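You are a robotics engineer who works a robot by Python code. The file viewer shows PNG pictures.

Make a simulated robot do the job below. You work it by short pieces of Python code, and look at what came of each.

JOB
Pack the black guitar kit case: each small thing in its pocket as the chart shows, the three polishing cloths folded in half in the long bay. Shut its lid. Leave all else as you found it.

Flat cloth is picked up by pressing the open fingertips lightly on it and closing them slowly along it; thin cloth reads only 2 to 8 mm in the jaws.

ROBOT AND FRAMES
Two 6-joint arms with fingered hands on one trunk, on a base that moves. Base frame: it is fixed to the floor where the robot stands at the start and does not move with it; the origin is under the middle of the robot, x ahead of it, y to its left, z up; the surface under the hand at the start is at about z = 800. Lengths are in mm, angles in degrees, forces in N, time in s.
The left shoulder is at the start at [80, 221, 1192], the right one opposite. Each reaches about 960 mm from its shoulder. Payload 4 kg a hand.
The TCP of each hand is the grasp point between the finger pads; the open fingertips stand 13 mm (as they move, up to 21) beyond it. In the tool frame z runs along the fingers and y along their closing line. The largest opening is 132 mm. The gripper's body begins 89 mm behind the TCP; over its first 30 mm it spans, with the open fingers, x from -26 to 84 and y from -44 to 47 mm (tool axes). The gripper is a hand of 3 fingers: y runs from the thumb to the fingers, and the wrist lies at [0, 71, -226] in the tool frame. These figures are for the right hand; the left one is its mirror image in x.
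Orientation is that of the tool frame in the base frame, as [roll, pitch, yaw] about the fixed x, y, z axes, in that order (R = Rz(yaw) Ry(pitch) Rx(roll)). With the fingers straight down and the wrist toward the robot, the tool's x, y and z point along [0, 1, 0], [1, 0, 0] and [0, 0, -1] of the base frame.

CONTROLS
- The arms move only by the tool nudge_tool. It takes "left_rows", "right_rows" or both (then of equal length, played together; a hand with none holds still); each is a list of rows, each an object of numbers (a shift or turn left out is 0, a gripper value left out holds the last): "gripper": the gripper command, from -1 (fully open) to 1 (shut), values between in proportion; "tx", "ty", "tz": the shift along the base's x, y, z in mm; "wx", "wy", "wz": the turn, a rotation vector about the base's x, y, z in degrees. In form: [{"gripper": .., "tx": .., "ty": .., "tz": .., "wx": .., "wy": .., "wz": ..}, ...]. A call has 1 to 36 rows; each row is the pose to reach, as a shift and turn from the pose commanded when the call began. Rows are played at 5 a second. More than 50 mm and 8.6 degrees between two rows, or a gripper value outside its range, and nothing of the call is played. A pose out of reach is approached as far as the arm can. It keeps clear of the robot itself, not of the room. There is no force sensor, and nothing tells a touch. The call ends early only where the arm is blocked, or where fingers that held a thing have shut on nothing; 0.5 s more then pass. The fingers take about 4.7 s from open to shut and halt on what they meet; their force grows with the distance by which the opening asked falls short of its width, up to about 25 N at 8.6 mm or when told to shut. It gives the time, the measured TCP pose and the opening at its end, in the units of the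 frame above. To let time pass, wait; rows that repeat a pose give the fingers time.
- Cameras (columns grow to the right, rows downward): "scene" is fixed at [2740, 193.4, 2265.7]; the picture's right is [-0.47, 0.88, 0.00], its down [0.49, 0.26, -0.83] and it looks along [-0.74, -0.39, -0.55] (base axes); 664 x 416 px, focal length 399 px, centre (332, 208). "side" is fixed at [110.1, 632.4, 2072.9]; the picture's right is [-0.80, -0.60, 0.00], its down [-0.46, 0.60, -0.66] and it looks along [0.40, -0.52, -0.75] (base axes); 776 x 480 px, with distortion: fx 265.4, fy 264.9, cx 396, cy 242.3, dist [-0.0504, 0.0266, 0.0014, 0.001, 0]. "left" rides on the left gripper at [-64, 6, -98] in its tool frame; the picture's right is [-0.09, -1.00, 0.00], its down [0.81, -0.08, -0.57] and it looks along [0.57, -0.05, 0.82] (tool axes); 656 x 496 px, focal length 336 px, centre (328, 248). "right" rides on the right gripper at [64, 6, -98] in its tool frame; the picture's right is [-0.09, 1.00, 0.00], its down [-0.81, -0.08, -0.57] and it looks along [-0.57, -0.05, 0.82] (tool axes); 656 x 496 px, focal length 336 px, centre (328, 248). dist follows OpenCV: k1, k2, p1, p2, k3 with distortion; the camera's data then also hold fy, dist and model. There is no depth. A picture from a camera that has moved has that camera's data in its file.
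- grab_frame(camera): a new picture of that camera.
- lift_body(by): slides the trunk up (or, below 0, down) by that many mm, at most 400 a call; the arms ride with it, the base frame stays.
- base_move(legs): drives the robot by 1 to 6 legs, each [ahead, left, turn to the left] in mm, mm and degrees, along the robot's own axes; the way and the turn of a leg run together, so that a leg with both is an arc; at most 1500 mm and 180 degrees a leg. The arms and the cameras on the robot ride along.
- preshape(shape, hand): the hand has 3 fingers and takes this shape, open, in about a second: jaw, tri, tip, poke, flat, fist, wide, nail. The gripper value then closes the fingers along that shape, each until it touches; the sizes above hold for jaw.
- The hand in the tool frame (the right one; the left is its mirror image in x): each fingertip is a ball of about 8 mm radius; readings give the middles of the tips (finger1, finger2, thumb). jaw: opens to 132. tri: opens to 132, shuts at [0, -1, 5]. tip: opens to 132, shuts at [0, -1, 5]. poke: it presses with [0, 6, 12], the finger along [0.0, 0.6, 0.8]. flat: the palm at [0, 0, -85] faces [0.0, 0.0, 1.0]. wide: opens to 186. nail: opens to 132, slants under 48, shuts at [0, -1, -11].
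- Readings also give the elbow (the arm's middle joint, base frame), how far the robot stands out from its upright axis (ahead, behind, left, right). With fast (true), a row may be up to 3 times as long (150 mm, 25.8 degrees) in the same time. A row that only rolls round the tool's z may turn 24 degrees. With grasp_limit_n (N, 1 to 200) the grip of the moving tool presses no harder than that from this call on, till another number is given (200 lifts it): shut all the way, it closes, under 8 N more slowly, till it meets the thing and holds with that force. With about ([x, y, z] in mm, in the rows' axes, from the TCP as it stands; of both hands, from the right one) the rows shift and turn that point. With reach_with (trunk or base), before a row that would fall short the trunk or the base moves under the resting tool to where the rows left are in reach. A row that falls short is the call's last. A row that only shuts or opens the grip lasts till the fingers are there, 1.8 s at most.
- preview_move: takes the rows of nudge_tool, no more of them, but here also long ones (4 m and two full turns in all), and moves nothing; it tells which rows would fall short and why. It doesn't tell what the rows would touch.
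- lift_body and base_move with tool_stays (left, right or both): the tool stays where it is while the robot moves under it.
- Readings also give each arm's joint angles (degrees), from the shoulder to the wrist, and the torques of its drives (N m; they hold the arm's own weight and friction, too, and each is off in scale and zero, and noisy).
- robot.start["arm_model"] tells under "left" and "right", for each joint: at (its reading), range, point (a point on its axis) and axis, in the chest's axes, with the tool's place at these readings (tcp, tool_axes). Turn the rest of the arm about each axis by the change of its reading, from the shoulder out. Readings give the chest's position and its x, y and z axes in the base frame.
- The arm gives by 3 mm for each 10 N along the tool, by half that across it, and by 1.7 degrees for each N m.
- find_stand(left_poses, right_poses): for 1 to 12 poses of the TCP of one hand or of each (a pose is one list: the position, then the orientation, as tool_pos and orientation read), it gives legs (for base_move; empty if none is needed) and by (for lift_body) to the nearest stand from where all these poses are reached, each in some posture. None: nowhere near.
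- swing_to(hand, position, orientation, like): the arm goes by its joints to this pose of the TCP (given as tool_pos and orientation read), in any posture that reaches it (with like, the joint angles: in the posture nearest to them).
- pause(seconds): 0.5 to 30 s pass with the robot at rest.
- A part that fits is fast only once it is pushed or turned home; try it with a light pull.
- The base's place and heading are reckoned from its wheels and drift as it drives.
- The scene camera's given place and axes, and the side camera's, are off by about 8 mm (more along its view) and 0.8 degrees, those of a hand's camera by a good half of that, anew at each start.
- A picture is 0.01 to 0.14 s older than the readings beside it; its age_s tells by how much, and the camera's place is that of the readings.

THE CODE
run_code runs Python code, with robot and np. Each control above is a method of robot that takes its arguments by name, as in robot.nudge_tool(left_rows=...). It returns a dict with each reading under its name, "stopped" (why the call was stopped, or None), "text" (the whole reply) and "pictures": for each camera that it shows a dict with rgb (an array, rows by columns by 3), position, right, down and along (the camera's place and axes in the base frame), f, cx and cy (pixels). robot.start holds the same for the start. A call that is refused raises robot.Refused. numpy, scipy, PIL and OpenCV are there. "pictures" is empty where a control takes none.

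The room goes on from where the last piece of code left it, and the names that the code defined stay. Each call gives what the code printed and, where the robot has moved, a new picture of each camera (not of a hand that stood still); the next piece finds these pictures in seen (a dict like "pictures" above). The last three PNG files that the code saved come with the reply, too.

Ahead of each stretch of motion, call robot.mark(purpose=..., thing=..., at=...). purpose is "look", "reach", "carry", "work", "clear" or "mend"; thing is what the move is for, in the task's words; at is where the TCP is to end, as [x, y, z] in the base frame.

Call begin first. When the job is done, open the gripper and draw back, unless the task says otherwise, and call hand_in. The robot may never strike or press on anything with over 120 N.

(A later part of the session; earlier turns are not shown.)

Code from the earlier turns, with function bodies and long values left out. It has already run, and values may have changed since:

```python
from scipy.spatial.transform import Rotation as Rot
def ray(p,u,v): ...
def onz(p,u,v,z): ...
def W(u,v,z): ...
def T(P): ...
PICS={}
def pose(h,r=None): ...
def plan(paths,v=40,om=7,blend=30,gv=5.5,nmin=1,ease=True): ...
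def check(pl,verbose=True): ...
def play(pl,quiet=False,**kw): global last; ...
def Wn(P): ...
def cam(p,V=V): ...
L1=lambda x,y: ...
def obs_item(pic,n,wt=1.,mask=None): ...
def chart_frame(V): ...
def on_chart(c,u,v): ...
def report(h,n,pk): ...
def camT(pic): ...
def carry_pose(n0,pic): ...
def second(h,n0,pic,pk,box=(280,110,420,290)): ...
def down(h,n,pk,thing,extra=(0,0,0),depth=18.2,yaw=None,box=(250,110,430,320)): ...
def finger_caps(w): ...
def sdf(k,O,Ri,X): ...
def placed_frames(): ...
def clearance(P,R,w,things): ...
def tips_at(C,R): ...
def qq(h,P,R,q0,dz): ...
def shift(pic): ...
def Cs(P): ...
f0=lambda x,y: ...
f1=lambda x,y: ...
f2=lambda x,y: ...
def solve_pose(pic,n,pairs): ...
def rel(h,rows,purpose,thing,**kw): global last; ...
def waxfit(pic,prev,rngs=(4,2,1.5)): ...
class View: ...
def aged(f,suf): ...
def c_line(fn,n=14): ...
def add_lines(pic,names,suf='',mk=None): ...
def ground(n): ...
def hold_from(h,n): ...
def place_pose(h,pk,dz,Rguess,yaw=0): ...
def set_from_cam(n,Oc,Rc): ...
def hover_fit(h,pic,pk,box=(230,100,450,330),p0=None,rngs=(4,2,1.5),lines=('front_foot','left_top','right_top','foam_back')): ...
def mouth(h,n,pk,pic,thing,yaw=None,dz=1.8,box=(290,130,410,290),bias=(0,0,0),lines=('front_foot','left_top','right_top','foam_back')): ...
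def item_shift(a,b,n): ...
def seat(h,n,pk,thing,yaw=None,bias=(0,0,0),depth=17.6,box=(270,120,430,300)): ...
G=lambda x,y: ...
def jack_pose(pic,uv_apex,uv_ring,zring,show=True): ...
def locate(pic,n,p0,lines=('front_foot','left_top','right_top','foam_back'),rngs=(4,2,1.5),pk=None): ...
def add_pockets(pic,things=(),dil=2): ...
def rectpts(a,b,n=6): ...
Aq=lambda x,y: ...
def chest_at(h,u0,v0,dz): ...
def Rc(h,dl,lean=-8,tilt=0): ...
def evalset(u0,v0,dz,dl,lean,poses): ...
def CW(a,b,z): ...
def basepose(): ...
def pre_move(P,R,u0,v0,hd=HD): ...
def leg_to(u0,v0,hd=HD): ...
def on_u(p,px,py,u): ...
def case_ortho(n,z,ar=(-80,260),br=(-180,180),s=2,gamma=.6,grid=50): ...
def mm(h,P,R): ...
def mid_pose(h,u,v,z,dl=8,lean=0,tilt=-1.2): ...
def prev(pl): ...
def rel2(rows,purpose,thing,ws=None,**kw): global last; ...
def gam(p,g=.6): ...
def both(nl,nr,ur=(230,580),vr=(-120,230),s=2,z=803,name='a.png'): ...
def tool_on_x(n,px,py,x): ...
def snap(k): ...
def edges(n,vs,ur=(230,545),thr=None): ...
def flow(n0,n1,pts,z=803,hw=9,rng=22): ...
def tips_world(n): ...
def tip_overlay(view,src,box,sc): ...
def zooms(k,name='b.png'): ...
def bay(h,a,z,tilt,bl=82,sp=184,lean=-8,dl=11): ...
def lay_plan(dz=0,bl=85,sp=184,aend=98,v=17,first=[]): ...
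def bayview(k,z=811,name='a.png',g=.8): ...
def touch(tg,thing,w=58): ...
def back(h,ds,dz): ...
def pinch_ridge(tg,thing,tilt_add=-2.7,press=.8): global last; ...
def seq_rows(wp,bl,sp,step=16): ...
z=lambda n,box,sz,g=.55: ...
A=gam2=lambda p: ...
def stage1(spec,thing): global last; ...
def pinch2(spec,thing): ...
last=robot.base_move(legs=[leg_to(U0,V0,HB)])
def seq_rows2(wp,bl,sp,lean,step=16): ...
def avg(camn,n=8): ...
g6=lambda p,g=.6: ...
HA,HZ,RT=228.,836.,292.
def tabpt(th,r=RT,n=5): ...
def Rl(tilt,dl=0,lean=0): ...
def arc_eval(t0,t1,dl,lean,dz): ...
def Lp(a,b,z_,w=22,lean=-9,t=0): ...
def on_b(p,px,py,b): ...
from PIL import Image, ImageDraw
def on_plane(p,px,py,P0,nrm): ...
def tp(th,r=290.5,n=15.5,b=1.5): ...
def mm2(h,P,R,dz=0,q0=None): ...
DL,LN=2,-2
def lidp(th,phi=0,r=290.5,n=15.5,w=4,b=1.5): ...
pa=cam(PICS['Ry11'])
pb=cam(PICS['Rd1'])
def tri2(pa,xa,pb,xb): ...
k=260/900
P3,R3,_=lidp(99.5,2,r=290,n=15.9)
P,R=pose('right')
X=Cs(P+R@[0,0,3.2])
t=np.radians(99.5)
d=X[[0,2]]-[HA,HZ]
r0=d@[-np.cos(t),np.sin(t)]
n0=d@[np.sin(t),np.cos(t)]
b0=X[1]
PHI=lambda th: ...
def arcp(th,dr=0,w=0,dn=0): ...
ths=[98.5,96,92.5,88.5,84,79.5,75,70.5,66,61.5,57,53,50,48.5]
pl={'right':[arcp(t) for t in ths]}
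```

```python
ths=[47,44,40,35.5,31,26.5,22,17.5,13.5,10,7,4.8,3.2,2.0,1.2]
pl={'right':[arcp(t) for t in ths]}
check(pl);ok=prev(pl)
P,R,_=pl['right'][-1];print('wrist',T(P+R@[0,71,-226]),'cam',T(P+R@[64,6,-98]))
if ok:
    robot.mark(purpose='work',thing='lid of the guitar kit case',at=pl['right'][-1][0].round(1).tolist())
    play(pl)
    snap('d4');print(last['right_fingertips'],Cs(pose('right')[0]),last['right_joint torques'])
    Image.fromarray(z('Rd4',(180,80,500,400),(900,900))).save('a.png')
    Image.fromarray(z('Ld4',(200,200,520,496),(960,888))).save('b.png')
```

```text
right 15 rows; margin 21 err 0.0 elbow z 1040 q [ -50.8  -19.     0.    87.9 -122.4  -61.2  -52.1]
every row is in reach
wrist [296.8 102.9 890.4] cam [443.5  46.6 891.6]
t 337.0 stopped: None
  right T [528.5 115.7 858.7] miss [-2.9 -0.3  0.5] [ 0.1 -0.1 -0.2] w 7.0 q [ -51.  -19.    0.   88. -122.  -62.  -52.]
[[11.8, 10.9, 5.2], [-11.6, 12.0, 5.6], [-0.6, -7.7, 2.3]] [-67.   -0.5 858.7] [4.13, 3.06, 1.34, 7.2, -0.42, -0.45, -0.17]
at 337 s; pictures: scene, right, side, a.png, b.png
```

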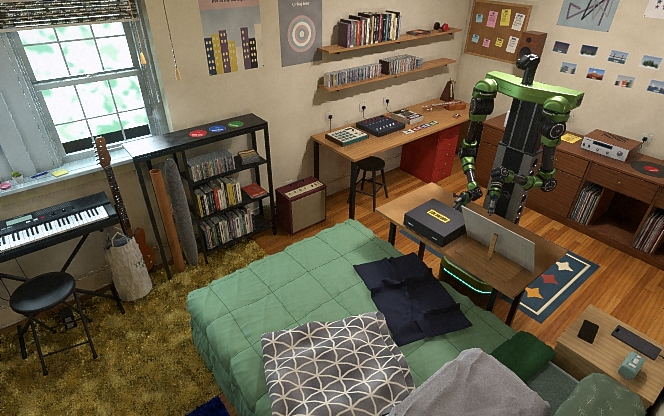

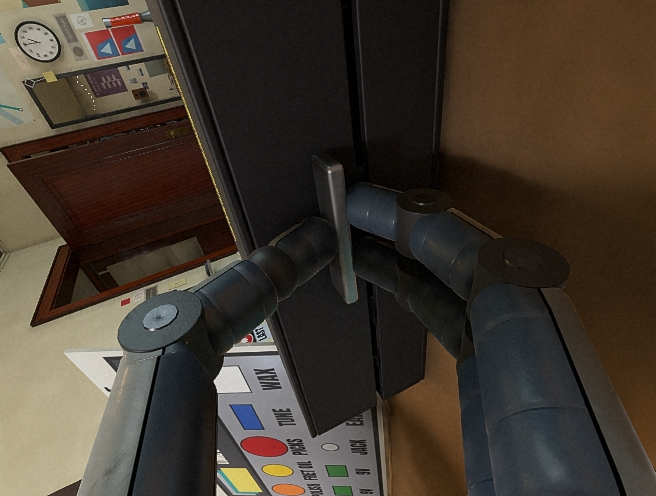

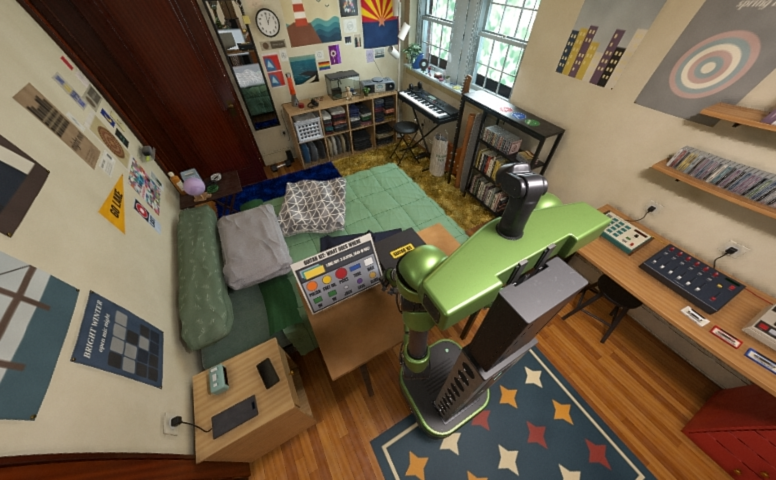

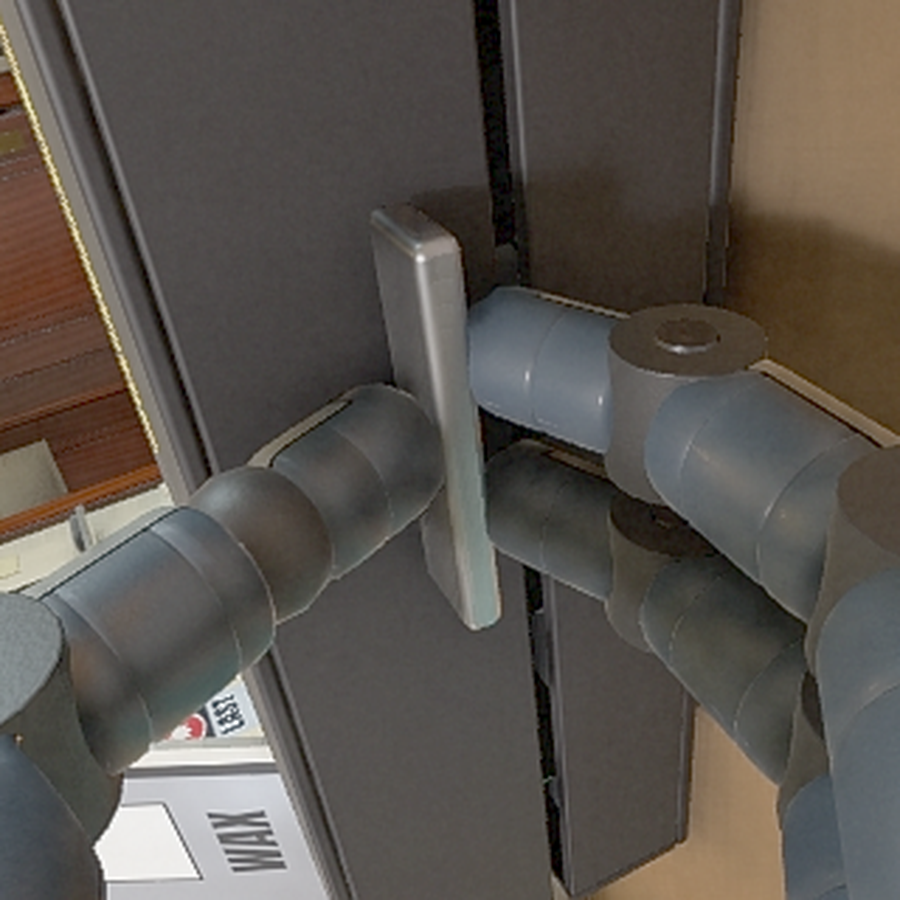

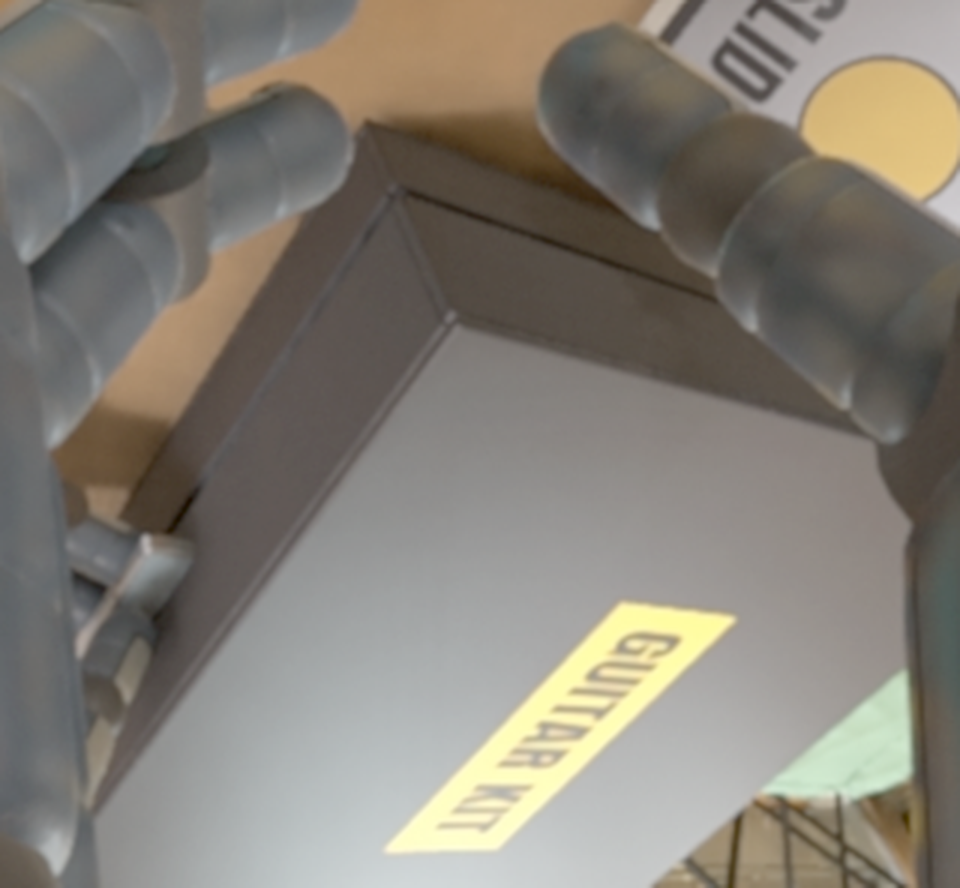

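```python
rel2({'right':[(0,0,-3),(0,0,-6),(0,0,-8)]},'work','lid of the guitar kit case')
snap('d5')
Image.fromarray(z('Rd5',(180,80,500,400),(900,900))).save('a.png')
Image.fromarray(z('Ld5',(200,200,520,496),(960,888))).save('b.png')
```

```text
t 337.8 None
right moved [-1.1 -0.  -5.2] T [527.5 115.6 853.5] w 7.5 [[11.6, 9.7, 5.0], [-11.8, 10.9, 5.5], [0.6, -8.6, 3.3]] [3.56, 1.45, 0.82, 3.52, 0.88, 0.88, -0.18]
at 338 s; pictures: scene, right, side, a.png, b.png
```

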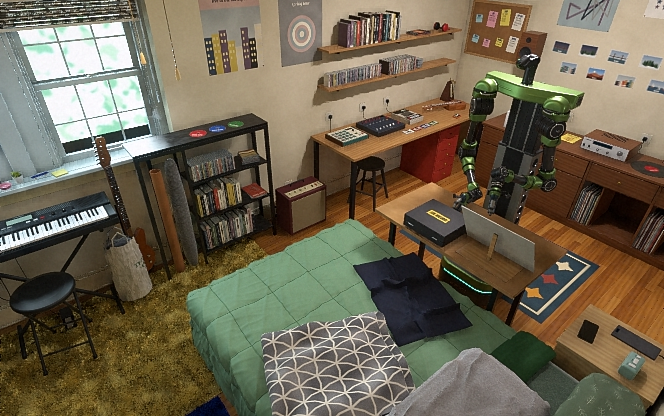

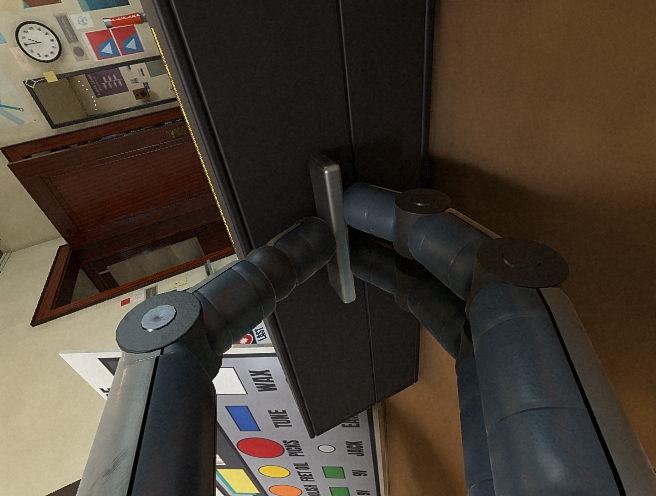

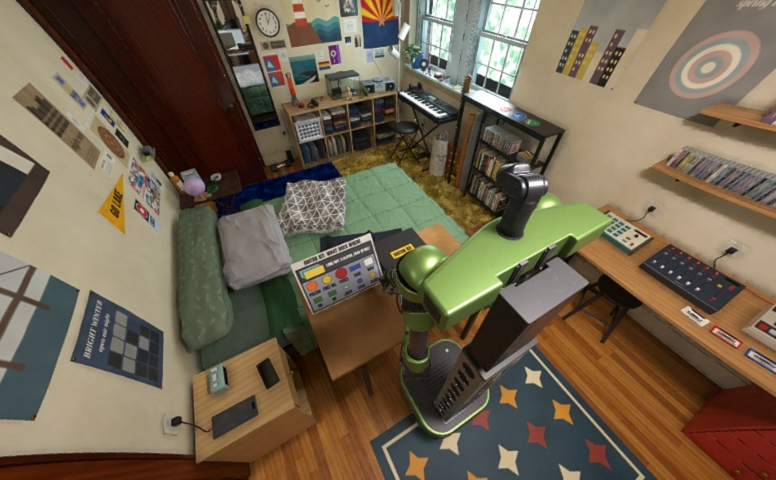

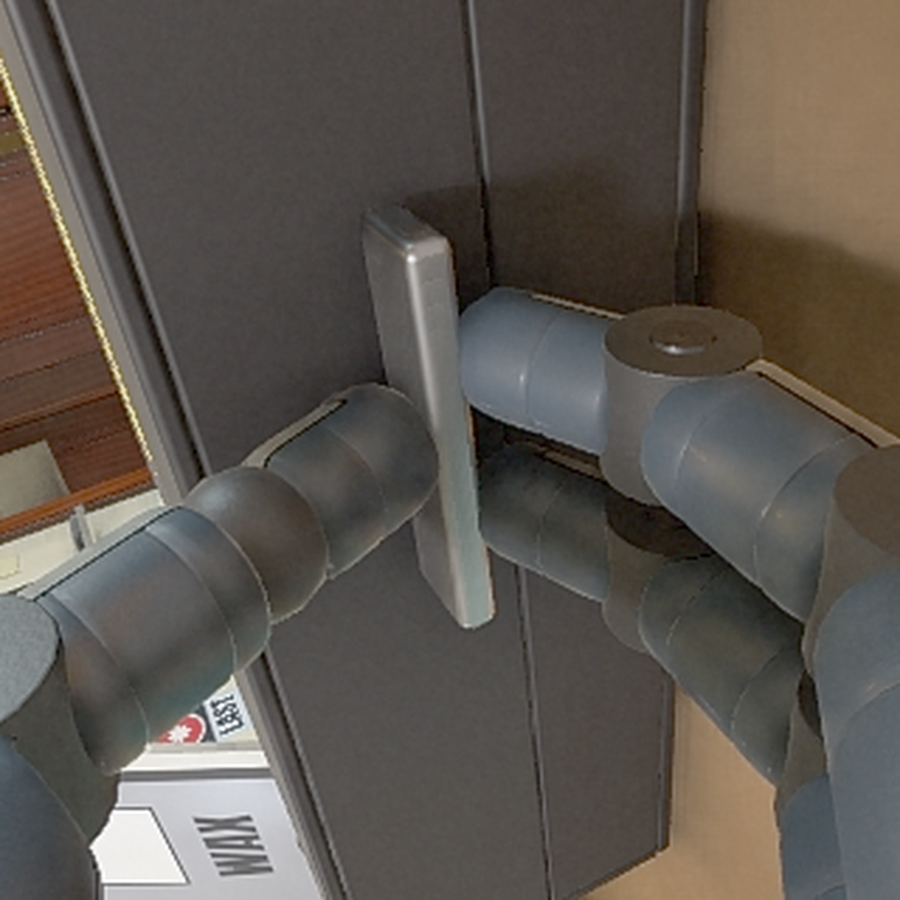

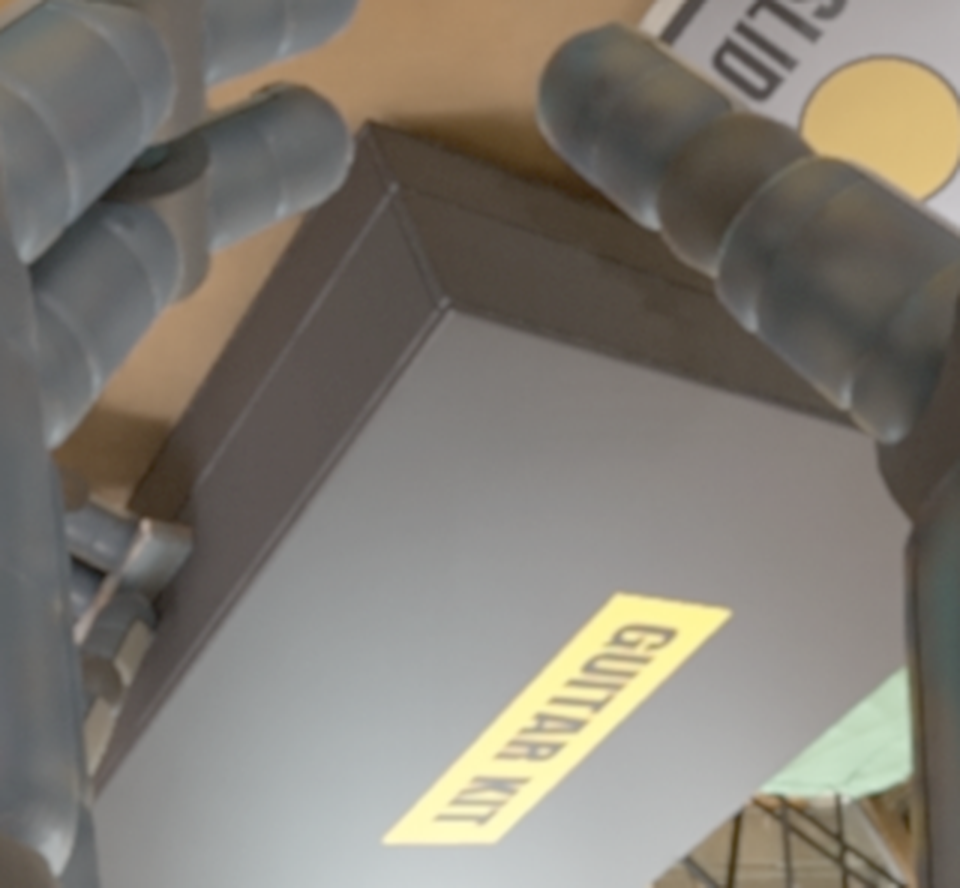

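```python
P,R=pose('right');Pl,Rl0=pose('left')
A=CW(1,0,0)-CW(0,0,0)
first=[(P+A*0+[0,0,1.5],R,13),(P-A*2+[0,0,2.5],R,18),(P-A*8+[0,0,3],R,23),(P-A*20+[0,0,4],R,28)]
P4=first[-1][0]
Re=Rl(35,2,-2);Pe=CW(-150,-25,990);Pm=CW(-125,-3,895)
from scipy.spatial.transform import Slerp
sl=Slerp([0,1],Rot.from_matrix([R,Re]))
ss=[.12,.25,.38,.51,.63,.74,.83,.9,.95,.985,1]
rest=[]
for i,s in enumerate(ss):
    Q=(1-s)**2*P4+2*s*(1-s)*CW(-150,-3,862)+s*s*Pe
    rest.append((Q,sl(s**1.3).as_matrix(),min(132,28+(i+1)*(6 if i<6 else 9.5))))
rr_=first+rest
n=len(rr_);Ple=W(455,340,1000)
sm=lambda x:x*x*(3-2*x)
ll=[(Pl+(Ple-Pl)*sm((i+1)/n),Rl0,min(132,22+(i+1)*7.4)) for i in range(n)]
pl={'left':ll,'right':rr_}
check(pl);ok=prev(pl)
for Q,R_,w in rr_: print(Cs(Q),round(w),'finger z',(Q+R_@[0,w/2+8,5])[2].round(),'thumb',Cs(Q+R_@[0,-w/2-8,3]),'wrist z',(Q+R_@[0,71,-226])[2].round())
```

```text
left 15 rows; margin 5 err 0.0 elbow z 1051 q [ -27.2  -18.8    0.   141.7  -42.1  -86.2 -138.9]
right 15 rows; margin 10 err 0.0 elbow z 1051 q [ -55.6  -31.5    0.   137.4  -63.8  -62.  -114. ]
every row is in reach
[-68.1  -0.5 855. ] 13 finger z 840.0 thumb [-59.2  -1.  866.9] wrist z 886.0
[-70.1  -0.5 856. ] 18 finger z 839.0 thumb [-60.2  -1.1 870.1] wrist z 887.0
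[-76.1  -0.5 856.5] 23 finger z 837.0 thumb [-65.1  -1.2 872.9] wrist z 888.0
[-88.1  -0.5 857.5] 28 finger z 835.0 thumb [-76.1  -1.3 876.1] wrist z 889.0
[-102.1   -1.4  860.4] 34 finger z 836.0 thumb [-88.1  -2.3 881.3] wrist z 899.0
[-115.2   -3.   867.5] 40 finger z 841.0 thumb [-98.6  -4.  890.2] wrist z 919.0
[-126.2   -5.2  878.8] 46 finger z 850.0 thumb [-106.6   -6.3  902.9] wrist z 944.0
[-135.1   -8.1  894.2] 52 finger z 864.0 thumb [-112.1   -9.3  919.3] wrist z 975.0
[-141.5  -11.4  912.2] 58 finger z 881.0 thumb [-114.8  -12.7  937.9] wrist z 1008.0
[-145.8  -14.9  931.8] 64 finger z 900.0 thumb [-115.3  -16.2  957.8] wrist z 1042.0
[-148.2  -18.1  950. ] 94 finger z 910.0 thumb [-104.8  -20.   984.3] wrist z 1072.0
[-149.4  -20.8  965.6] 104 finger z 924.0 thumb [-100.8  -22.8 1000.9] wrist z 1097.0
[-149.8  -22.8  977.5] 114 finger z 935.0 thumb [ -96.3  -25.  1014. ] wrist z 1115.0
[-150.   -24.3  986.2] 123 finger z 942.0 thumb [ -91.8  -26.7 1024.2] wrist z 1128.0
[-150.  -25.  990.] 132 finger z 943.0 thumb [ -87.7  -27.5 1030. ] wrist z 1134.0
at 338 s; pictures: scene, side
```

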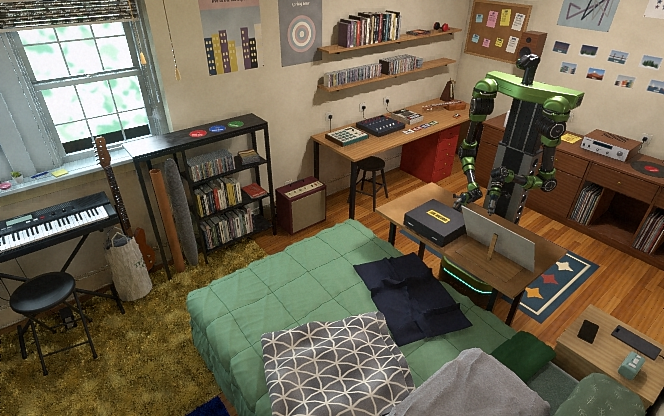

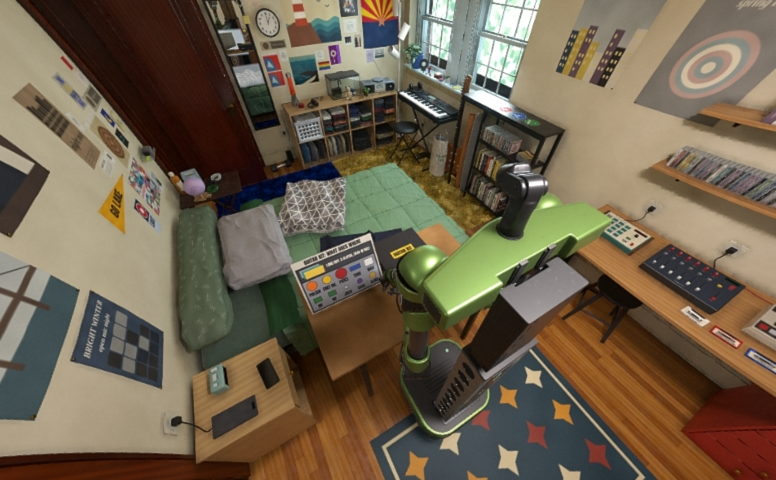

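```python
first=[(P-A*2.5+[0,0,1.5],R,13),(P-A*6+[0,0,2.5],R,18),(P-A*12+[0,0,3],R,23),(P-A*22+[0,0,4],R,28)]
rest=[(Q,R_,w) for (Q,R_,_),w in zip(rest,[34,40,47,55,64,74,85,97,109,121,132])]
rr_=first+rest;Ple=W(468,340,985)
ll=[(Pl+(Ple-Pl)*sm((i+1)/n),Rl0,min(132,22+(i+1)*7.4)) for i in range(n)]
pl={'left':ll,'right':rr_};check(pl)
robot.mark(purpose='clear',thing='lid of the guitar kit case',at=Pe.round(1).tolist())
play(pl)
snap('d6')
Image.fromarray(gam(PICS['Rd6'],.55)['rgb']).resize((1312,992),Image.LANCZOS).save('a.png')
Image.fromarray(gam(PICS['Ld6'],.55)['rgb']).resize((1312,992),Image.LANCZOS).save('b.png')
PICS['sc_end']=avg('scene',10)
Image.fromarray(z('sc_end',(370,160,590,320),(1320,960),.7)).save('c.png')
```

```text
left 15 rows; margin 9 err 0.0 elbow z 1050 q [ -25.8  -18.     0.   138.4  -41.5  -83.5 -138.1]
right 15 rows; margin 10 err 0.0 elbow z 1052 q [ -55.6  -31.5    0.   137.4  -63.8  -62.  -114. ]
t 342.1 stopped: None
  left T [469.1 340.  984.5] miss [ 1.  -0.5 -0.5] [0. 0. 0.] w 131.8 q [ -26.  -18.    0.  139.  -42.  -84. -138.]
  right T [452.2  90.  985.6] miss [ 5.9 -0.6 -4.4] [0.3 0.3 0.2] w 131.5 q [ -54.  -31.    0.  137.  -63.  -61. -115.]
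Traceback (most recent call last):
  File "code193", line 12, in <module>
    Image.fromarray(z('sc_end',(370,160,590,320),(1320,960),.7)).save('c.png')
                    ~^^^^^^^^^^^^^^^^^^^^^^^^^^^^^^^^^^^^^^^^^^
  File "code150", line 1, in <lambda>
    z=lambda n,box,sz,g=.55:np.array(Image.fromarray(gam(PICS[n],g)['rgb']).crop(box).resize(sz,Image.LANCZOS))
                                                     ~~~^^^^^^^^^^^
  File "code109", line 3, in gam
    c=dict(cam(p));c['rgb']=(255*(c['rgb']/255.)**g).astype(np.uint8);return c
           ~~~^^^
  File "code12", line 21, in cam
    h=p['cam'];n=p['name']
                 ~^^^^^^^^
KeyError: 'name'
at 342 s; pictures: scene, right, left, side, a.png, b.png
```

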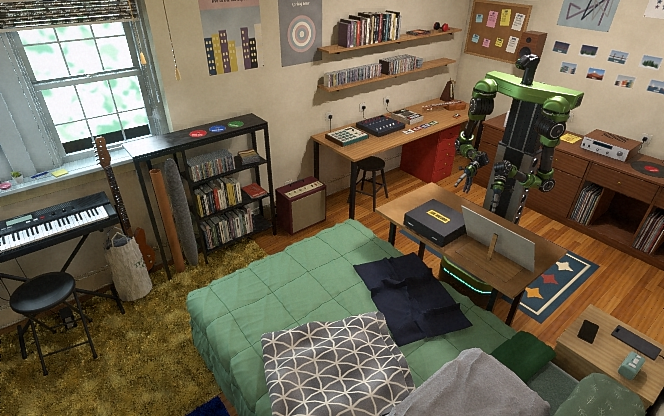

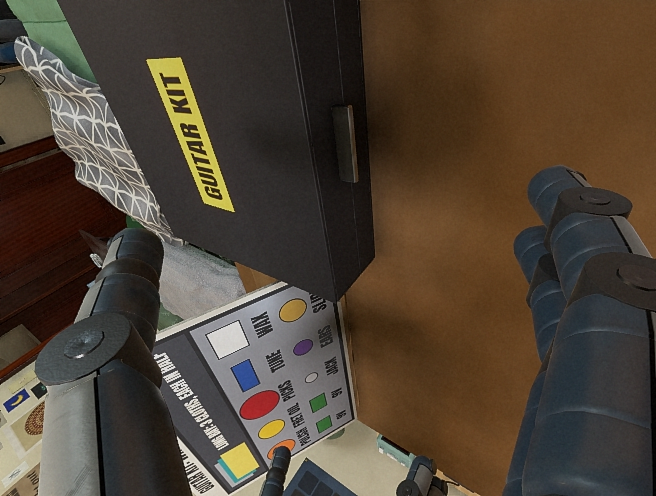

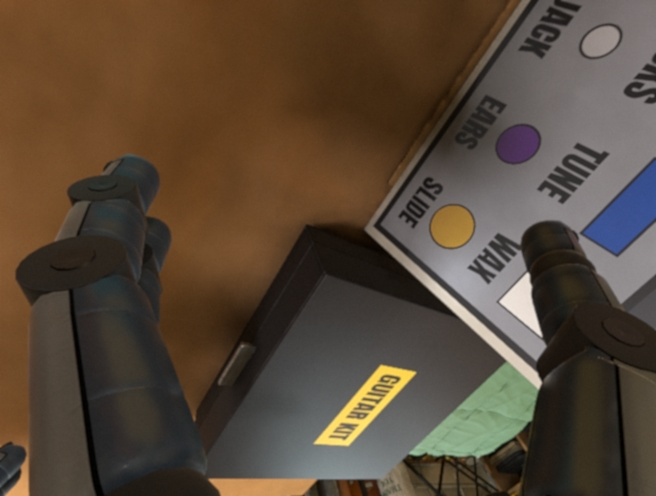

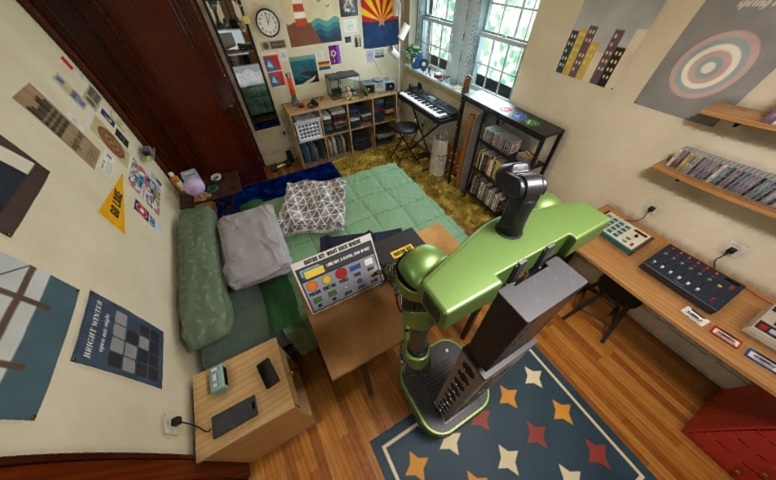

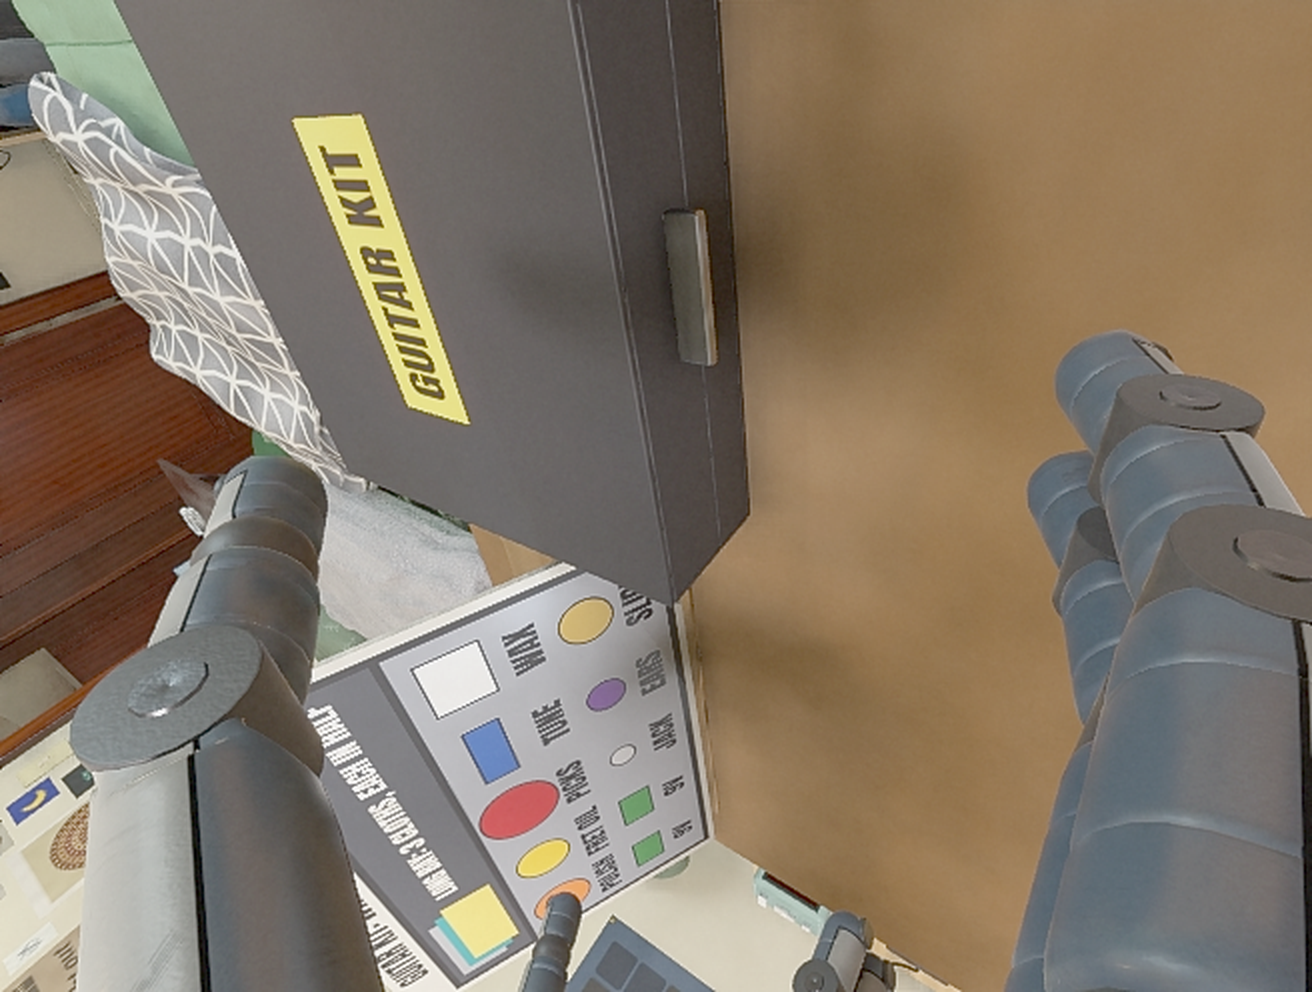

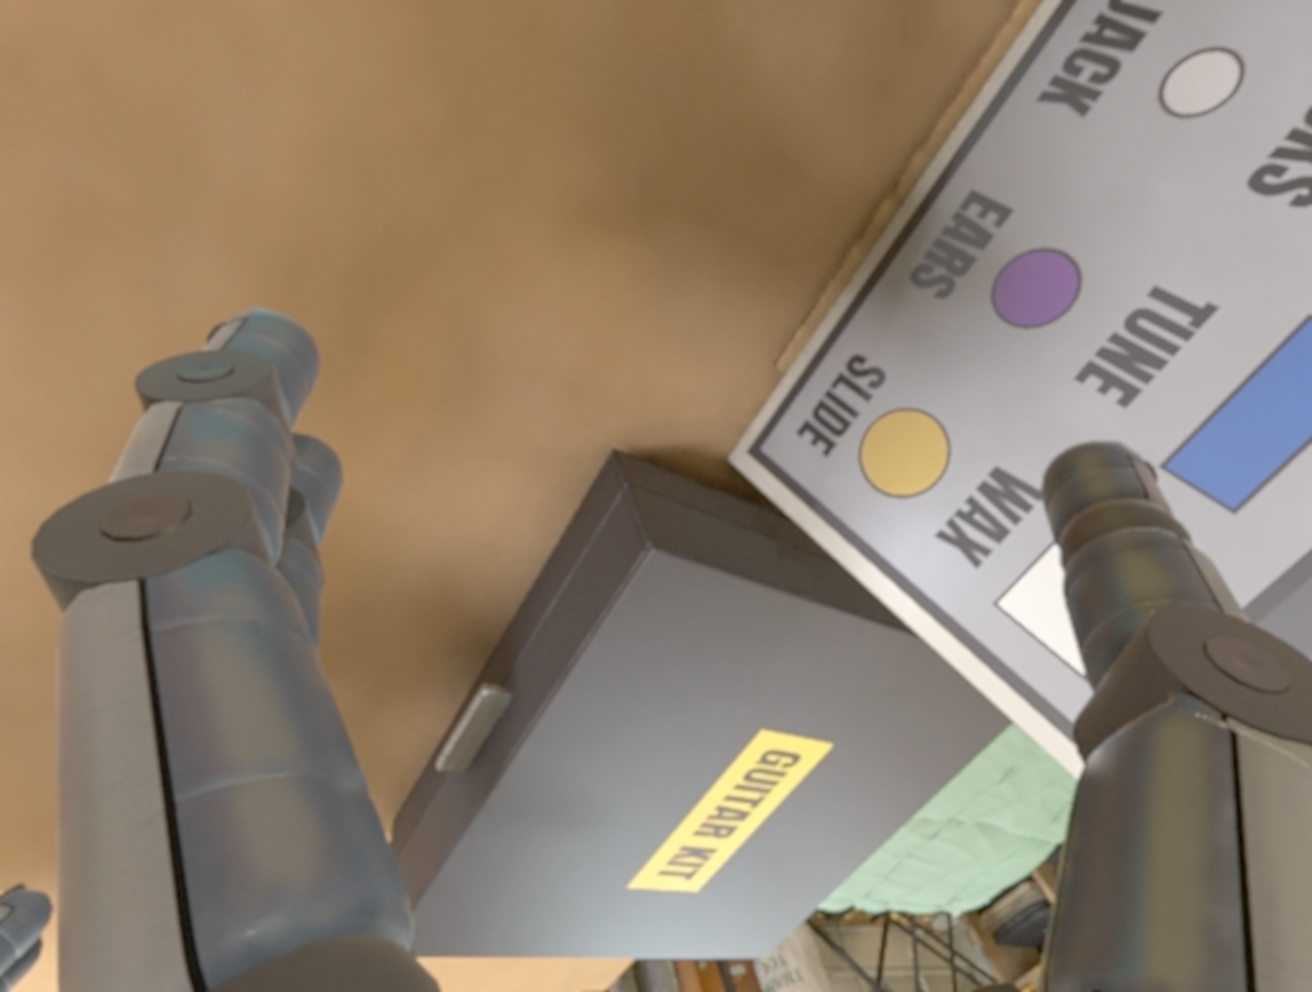

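```python
s0=robot.start['pictures']['scene']['rgb'];s1=PICS['sc_end']['rgb']
f=lambda im,box,sz:np.array(Image.fromarray((255*(im/255.)**.7).astype(np.uint8)).crop(box).resize(sz,Image.LANCZOS))
Image.fromarray(np.hstack([f(s0,(350,150,610,350),(910,700)),f(s1,(350,150,610,350),(910,700))])).save('a.png')
d0=robot.start['pictures']['side']['rgb'];d1=avg('side',8)['rgb']
Image.fromarray(np.hstack([f(d0,(250,150,550,430),(900,840)),f(d1,(250,150,550,430),(900,840))])).save('b.png')
p=cam(PICS['Rd6'])
for nm,(x,y) in [('front-left bottom corner',(750/2-.5,513/2-.5))]:
    print(nm,Cs(onz(p,x,y,802)))
print(last['right_joint torques'],last['left_joint torques'])
```

```text
front-left bottom corner [-50.6 152.2 802. ]
[2.03, -0.22, 1.3, 9.31, -1.14, 0.23, -0.25] [-1.09, 3.69, -0.23, 7.32, -0.27, 0.16, 0.23]
at 342 s; pictures: a.png, b.png
```

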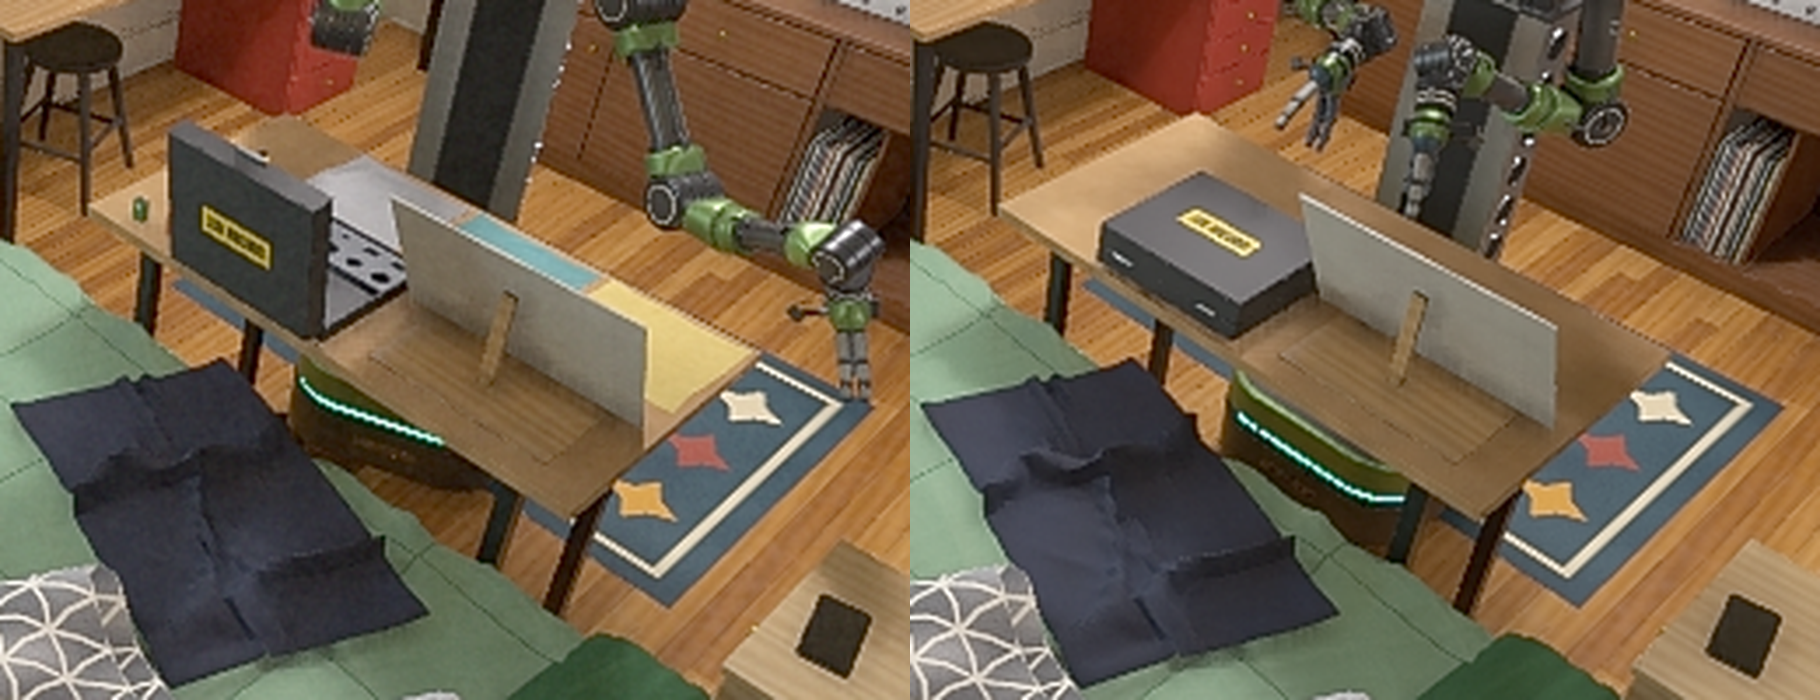

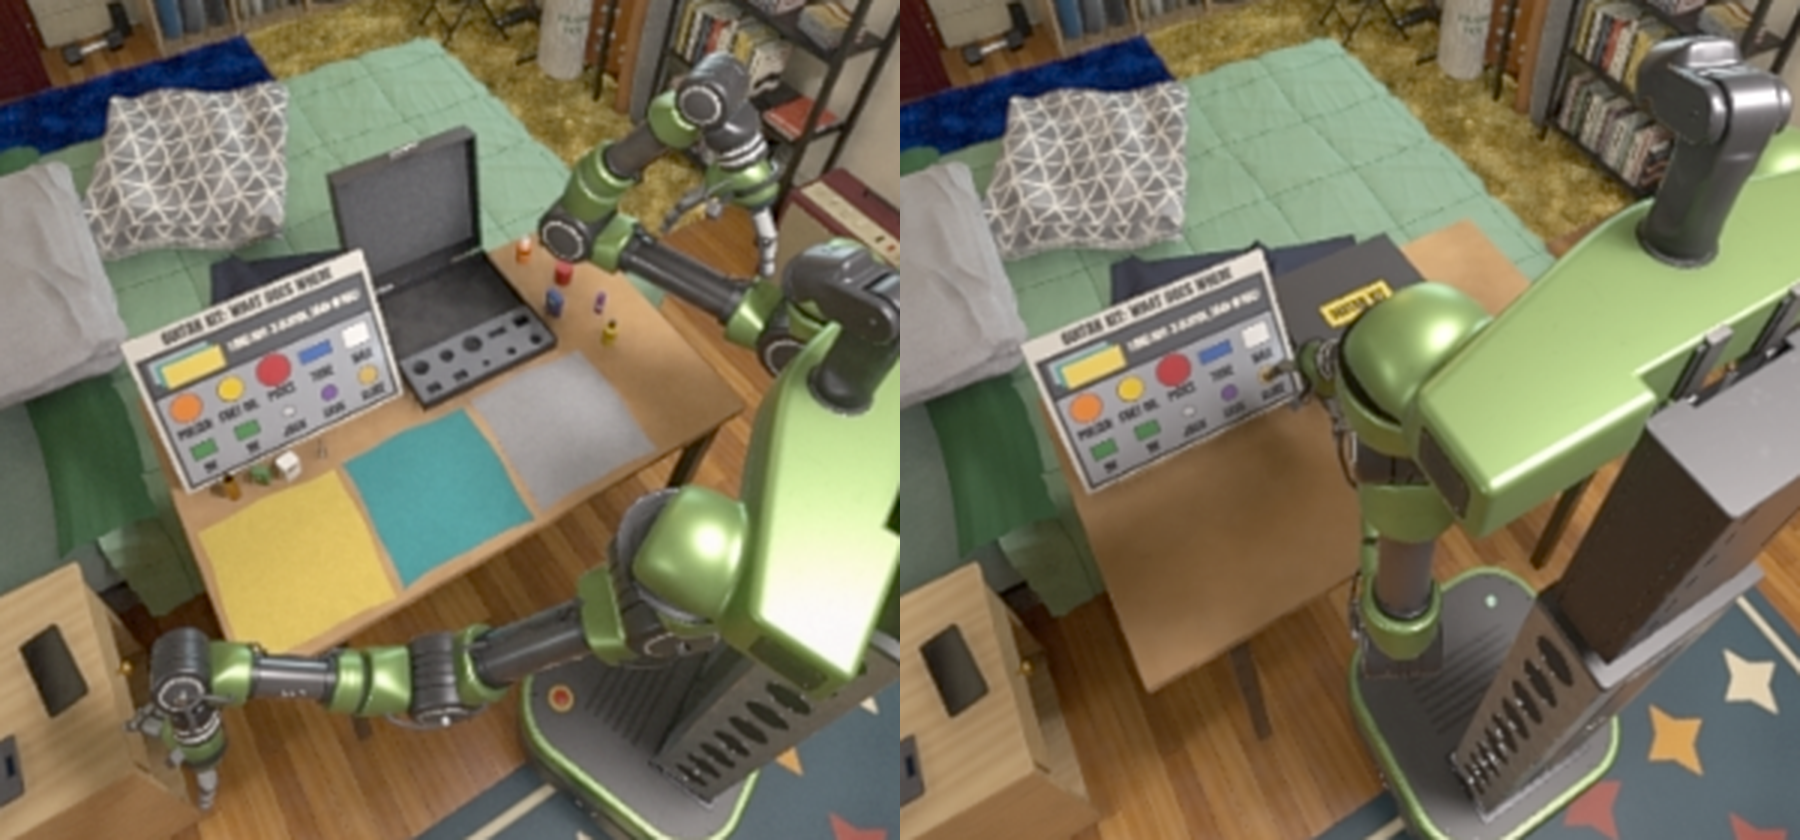

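Request:
hand_in()

```text
Handed in.
```

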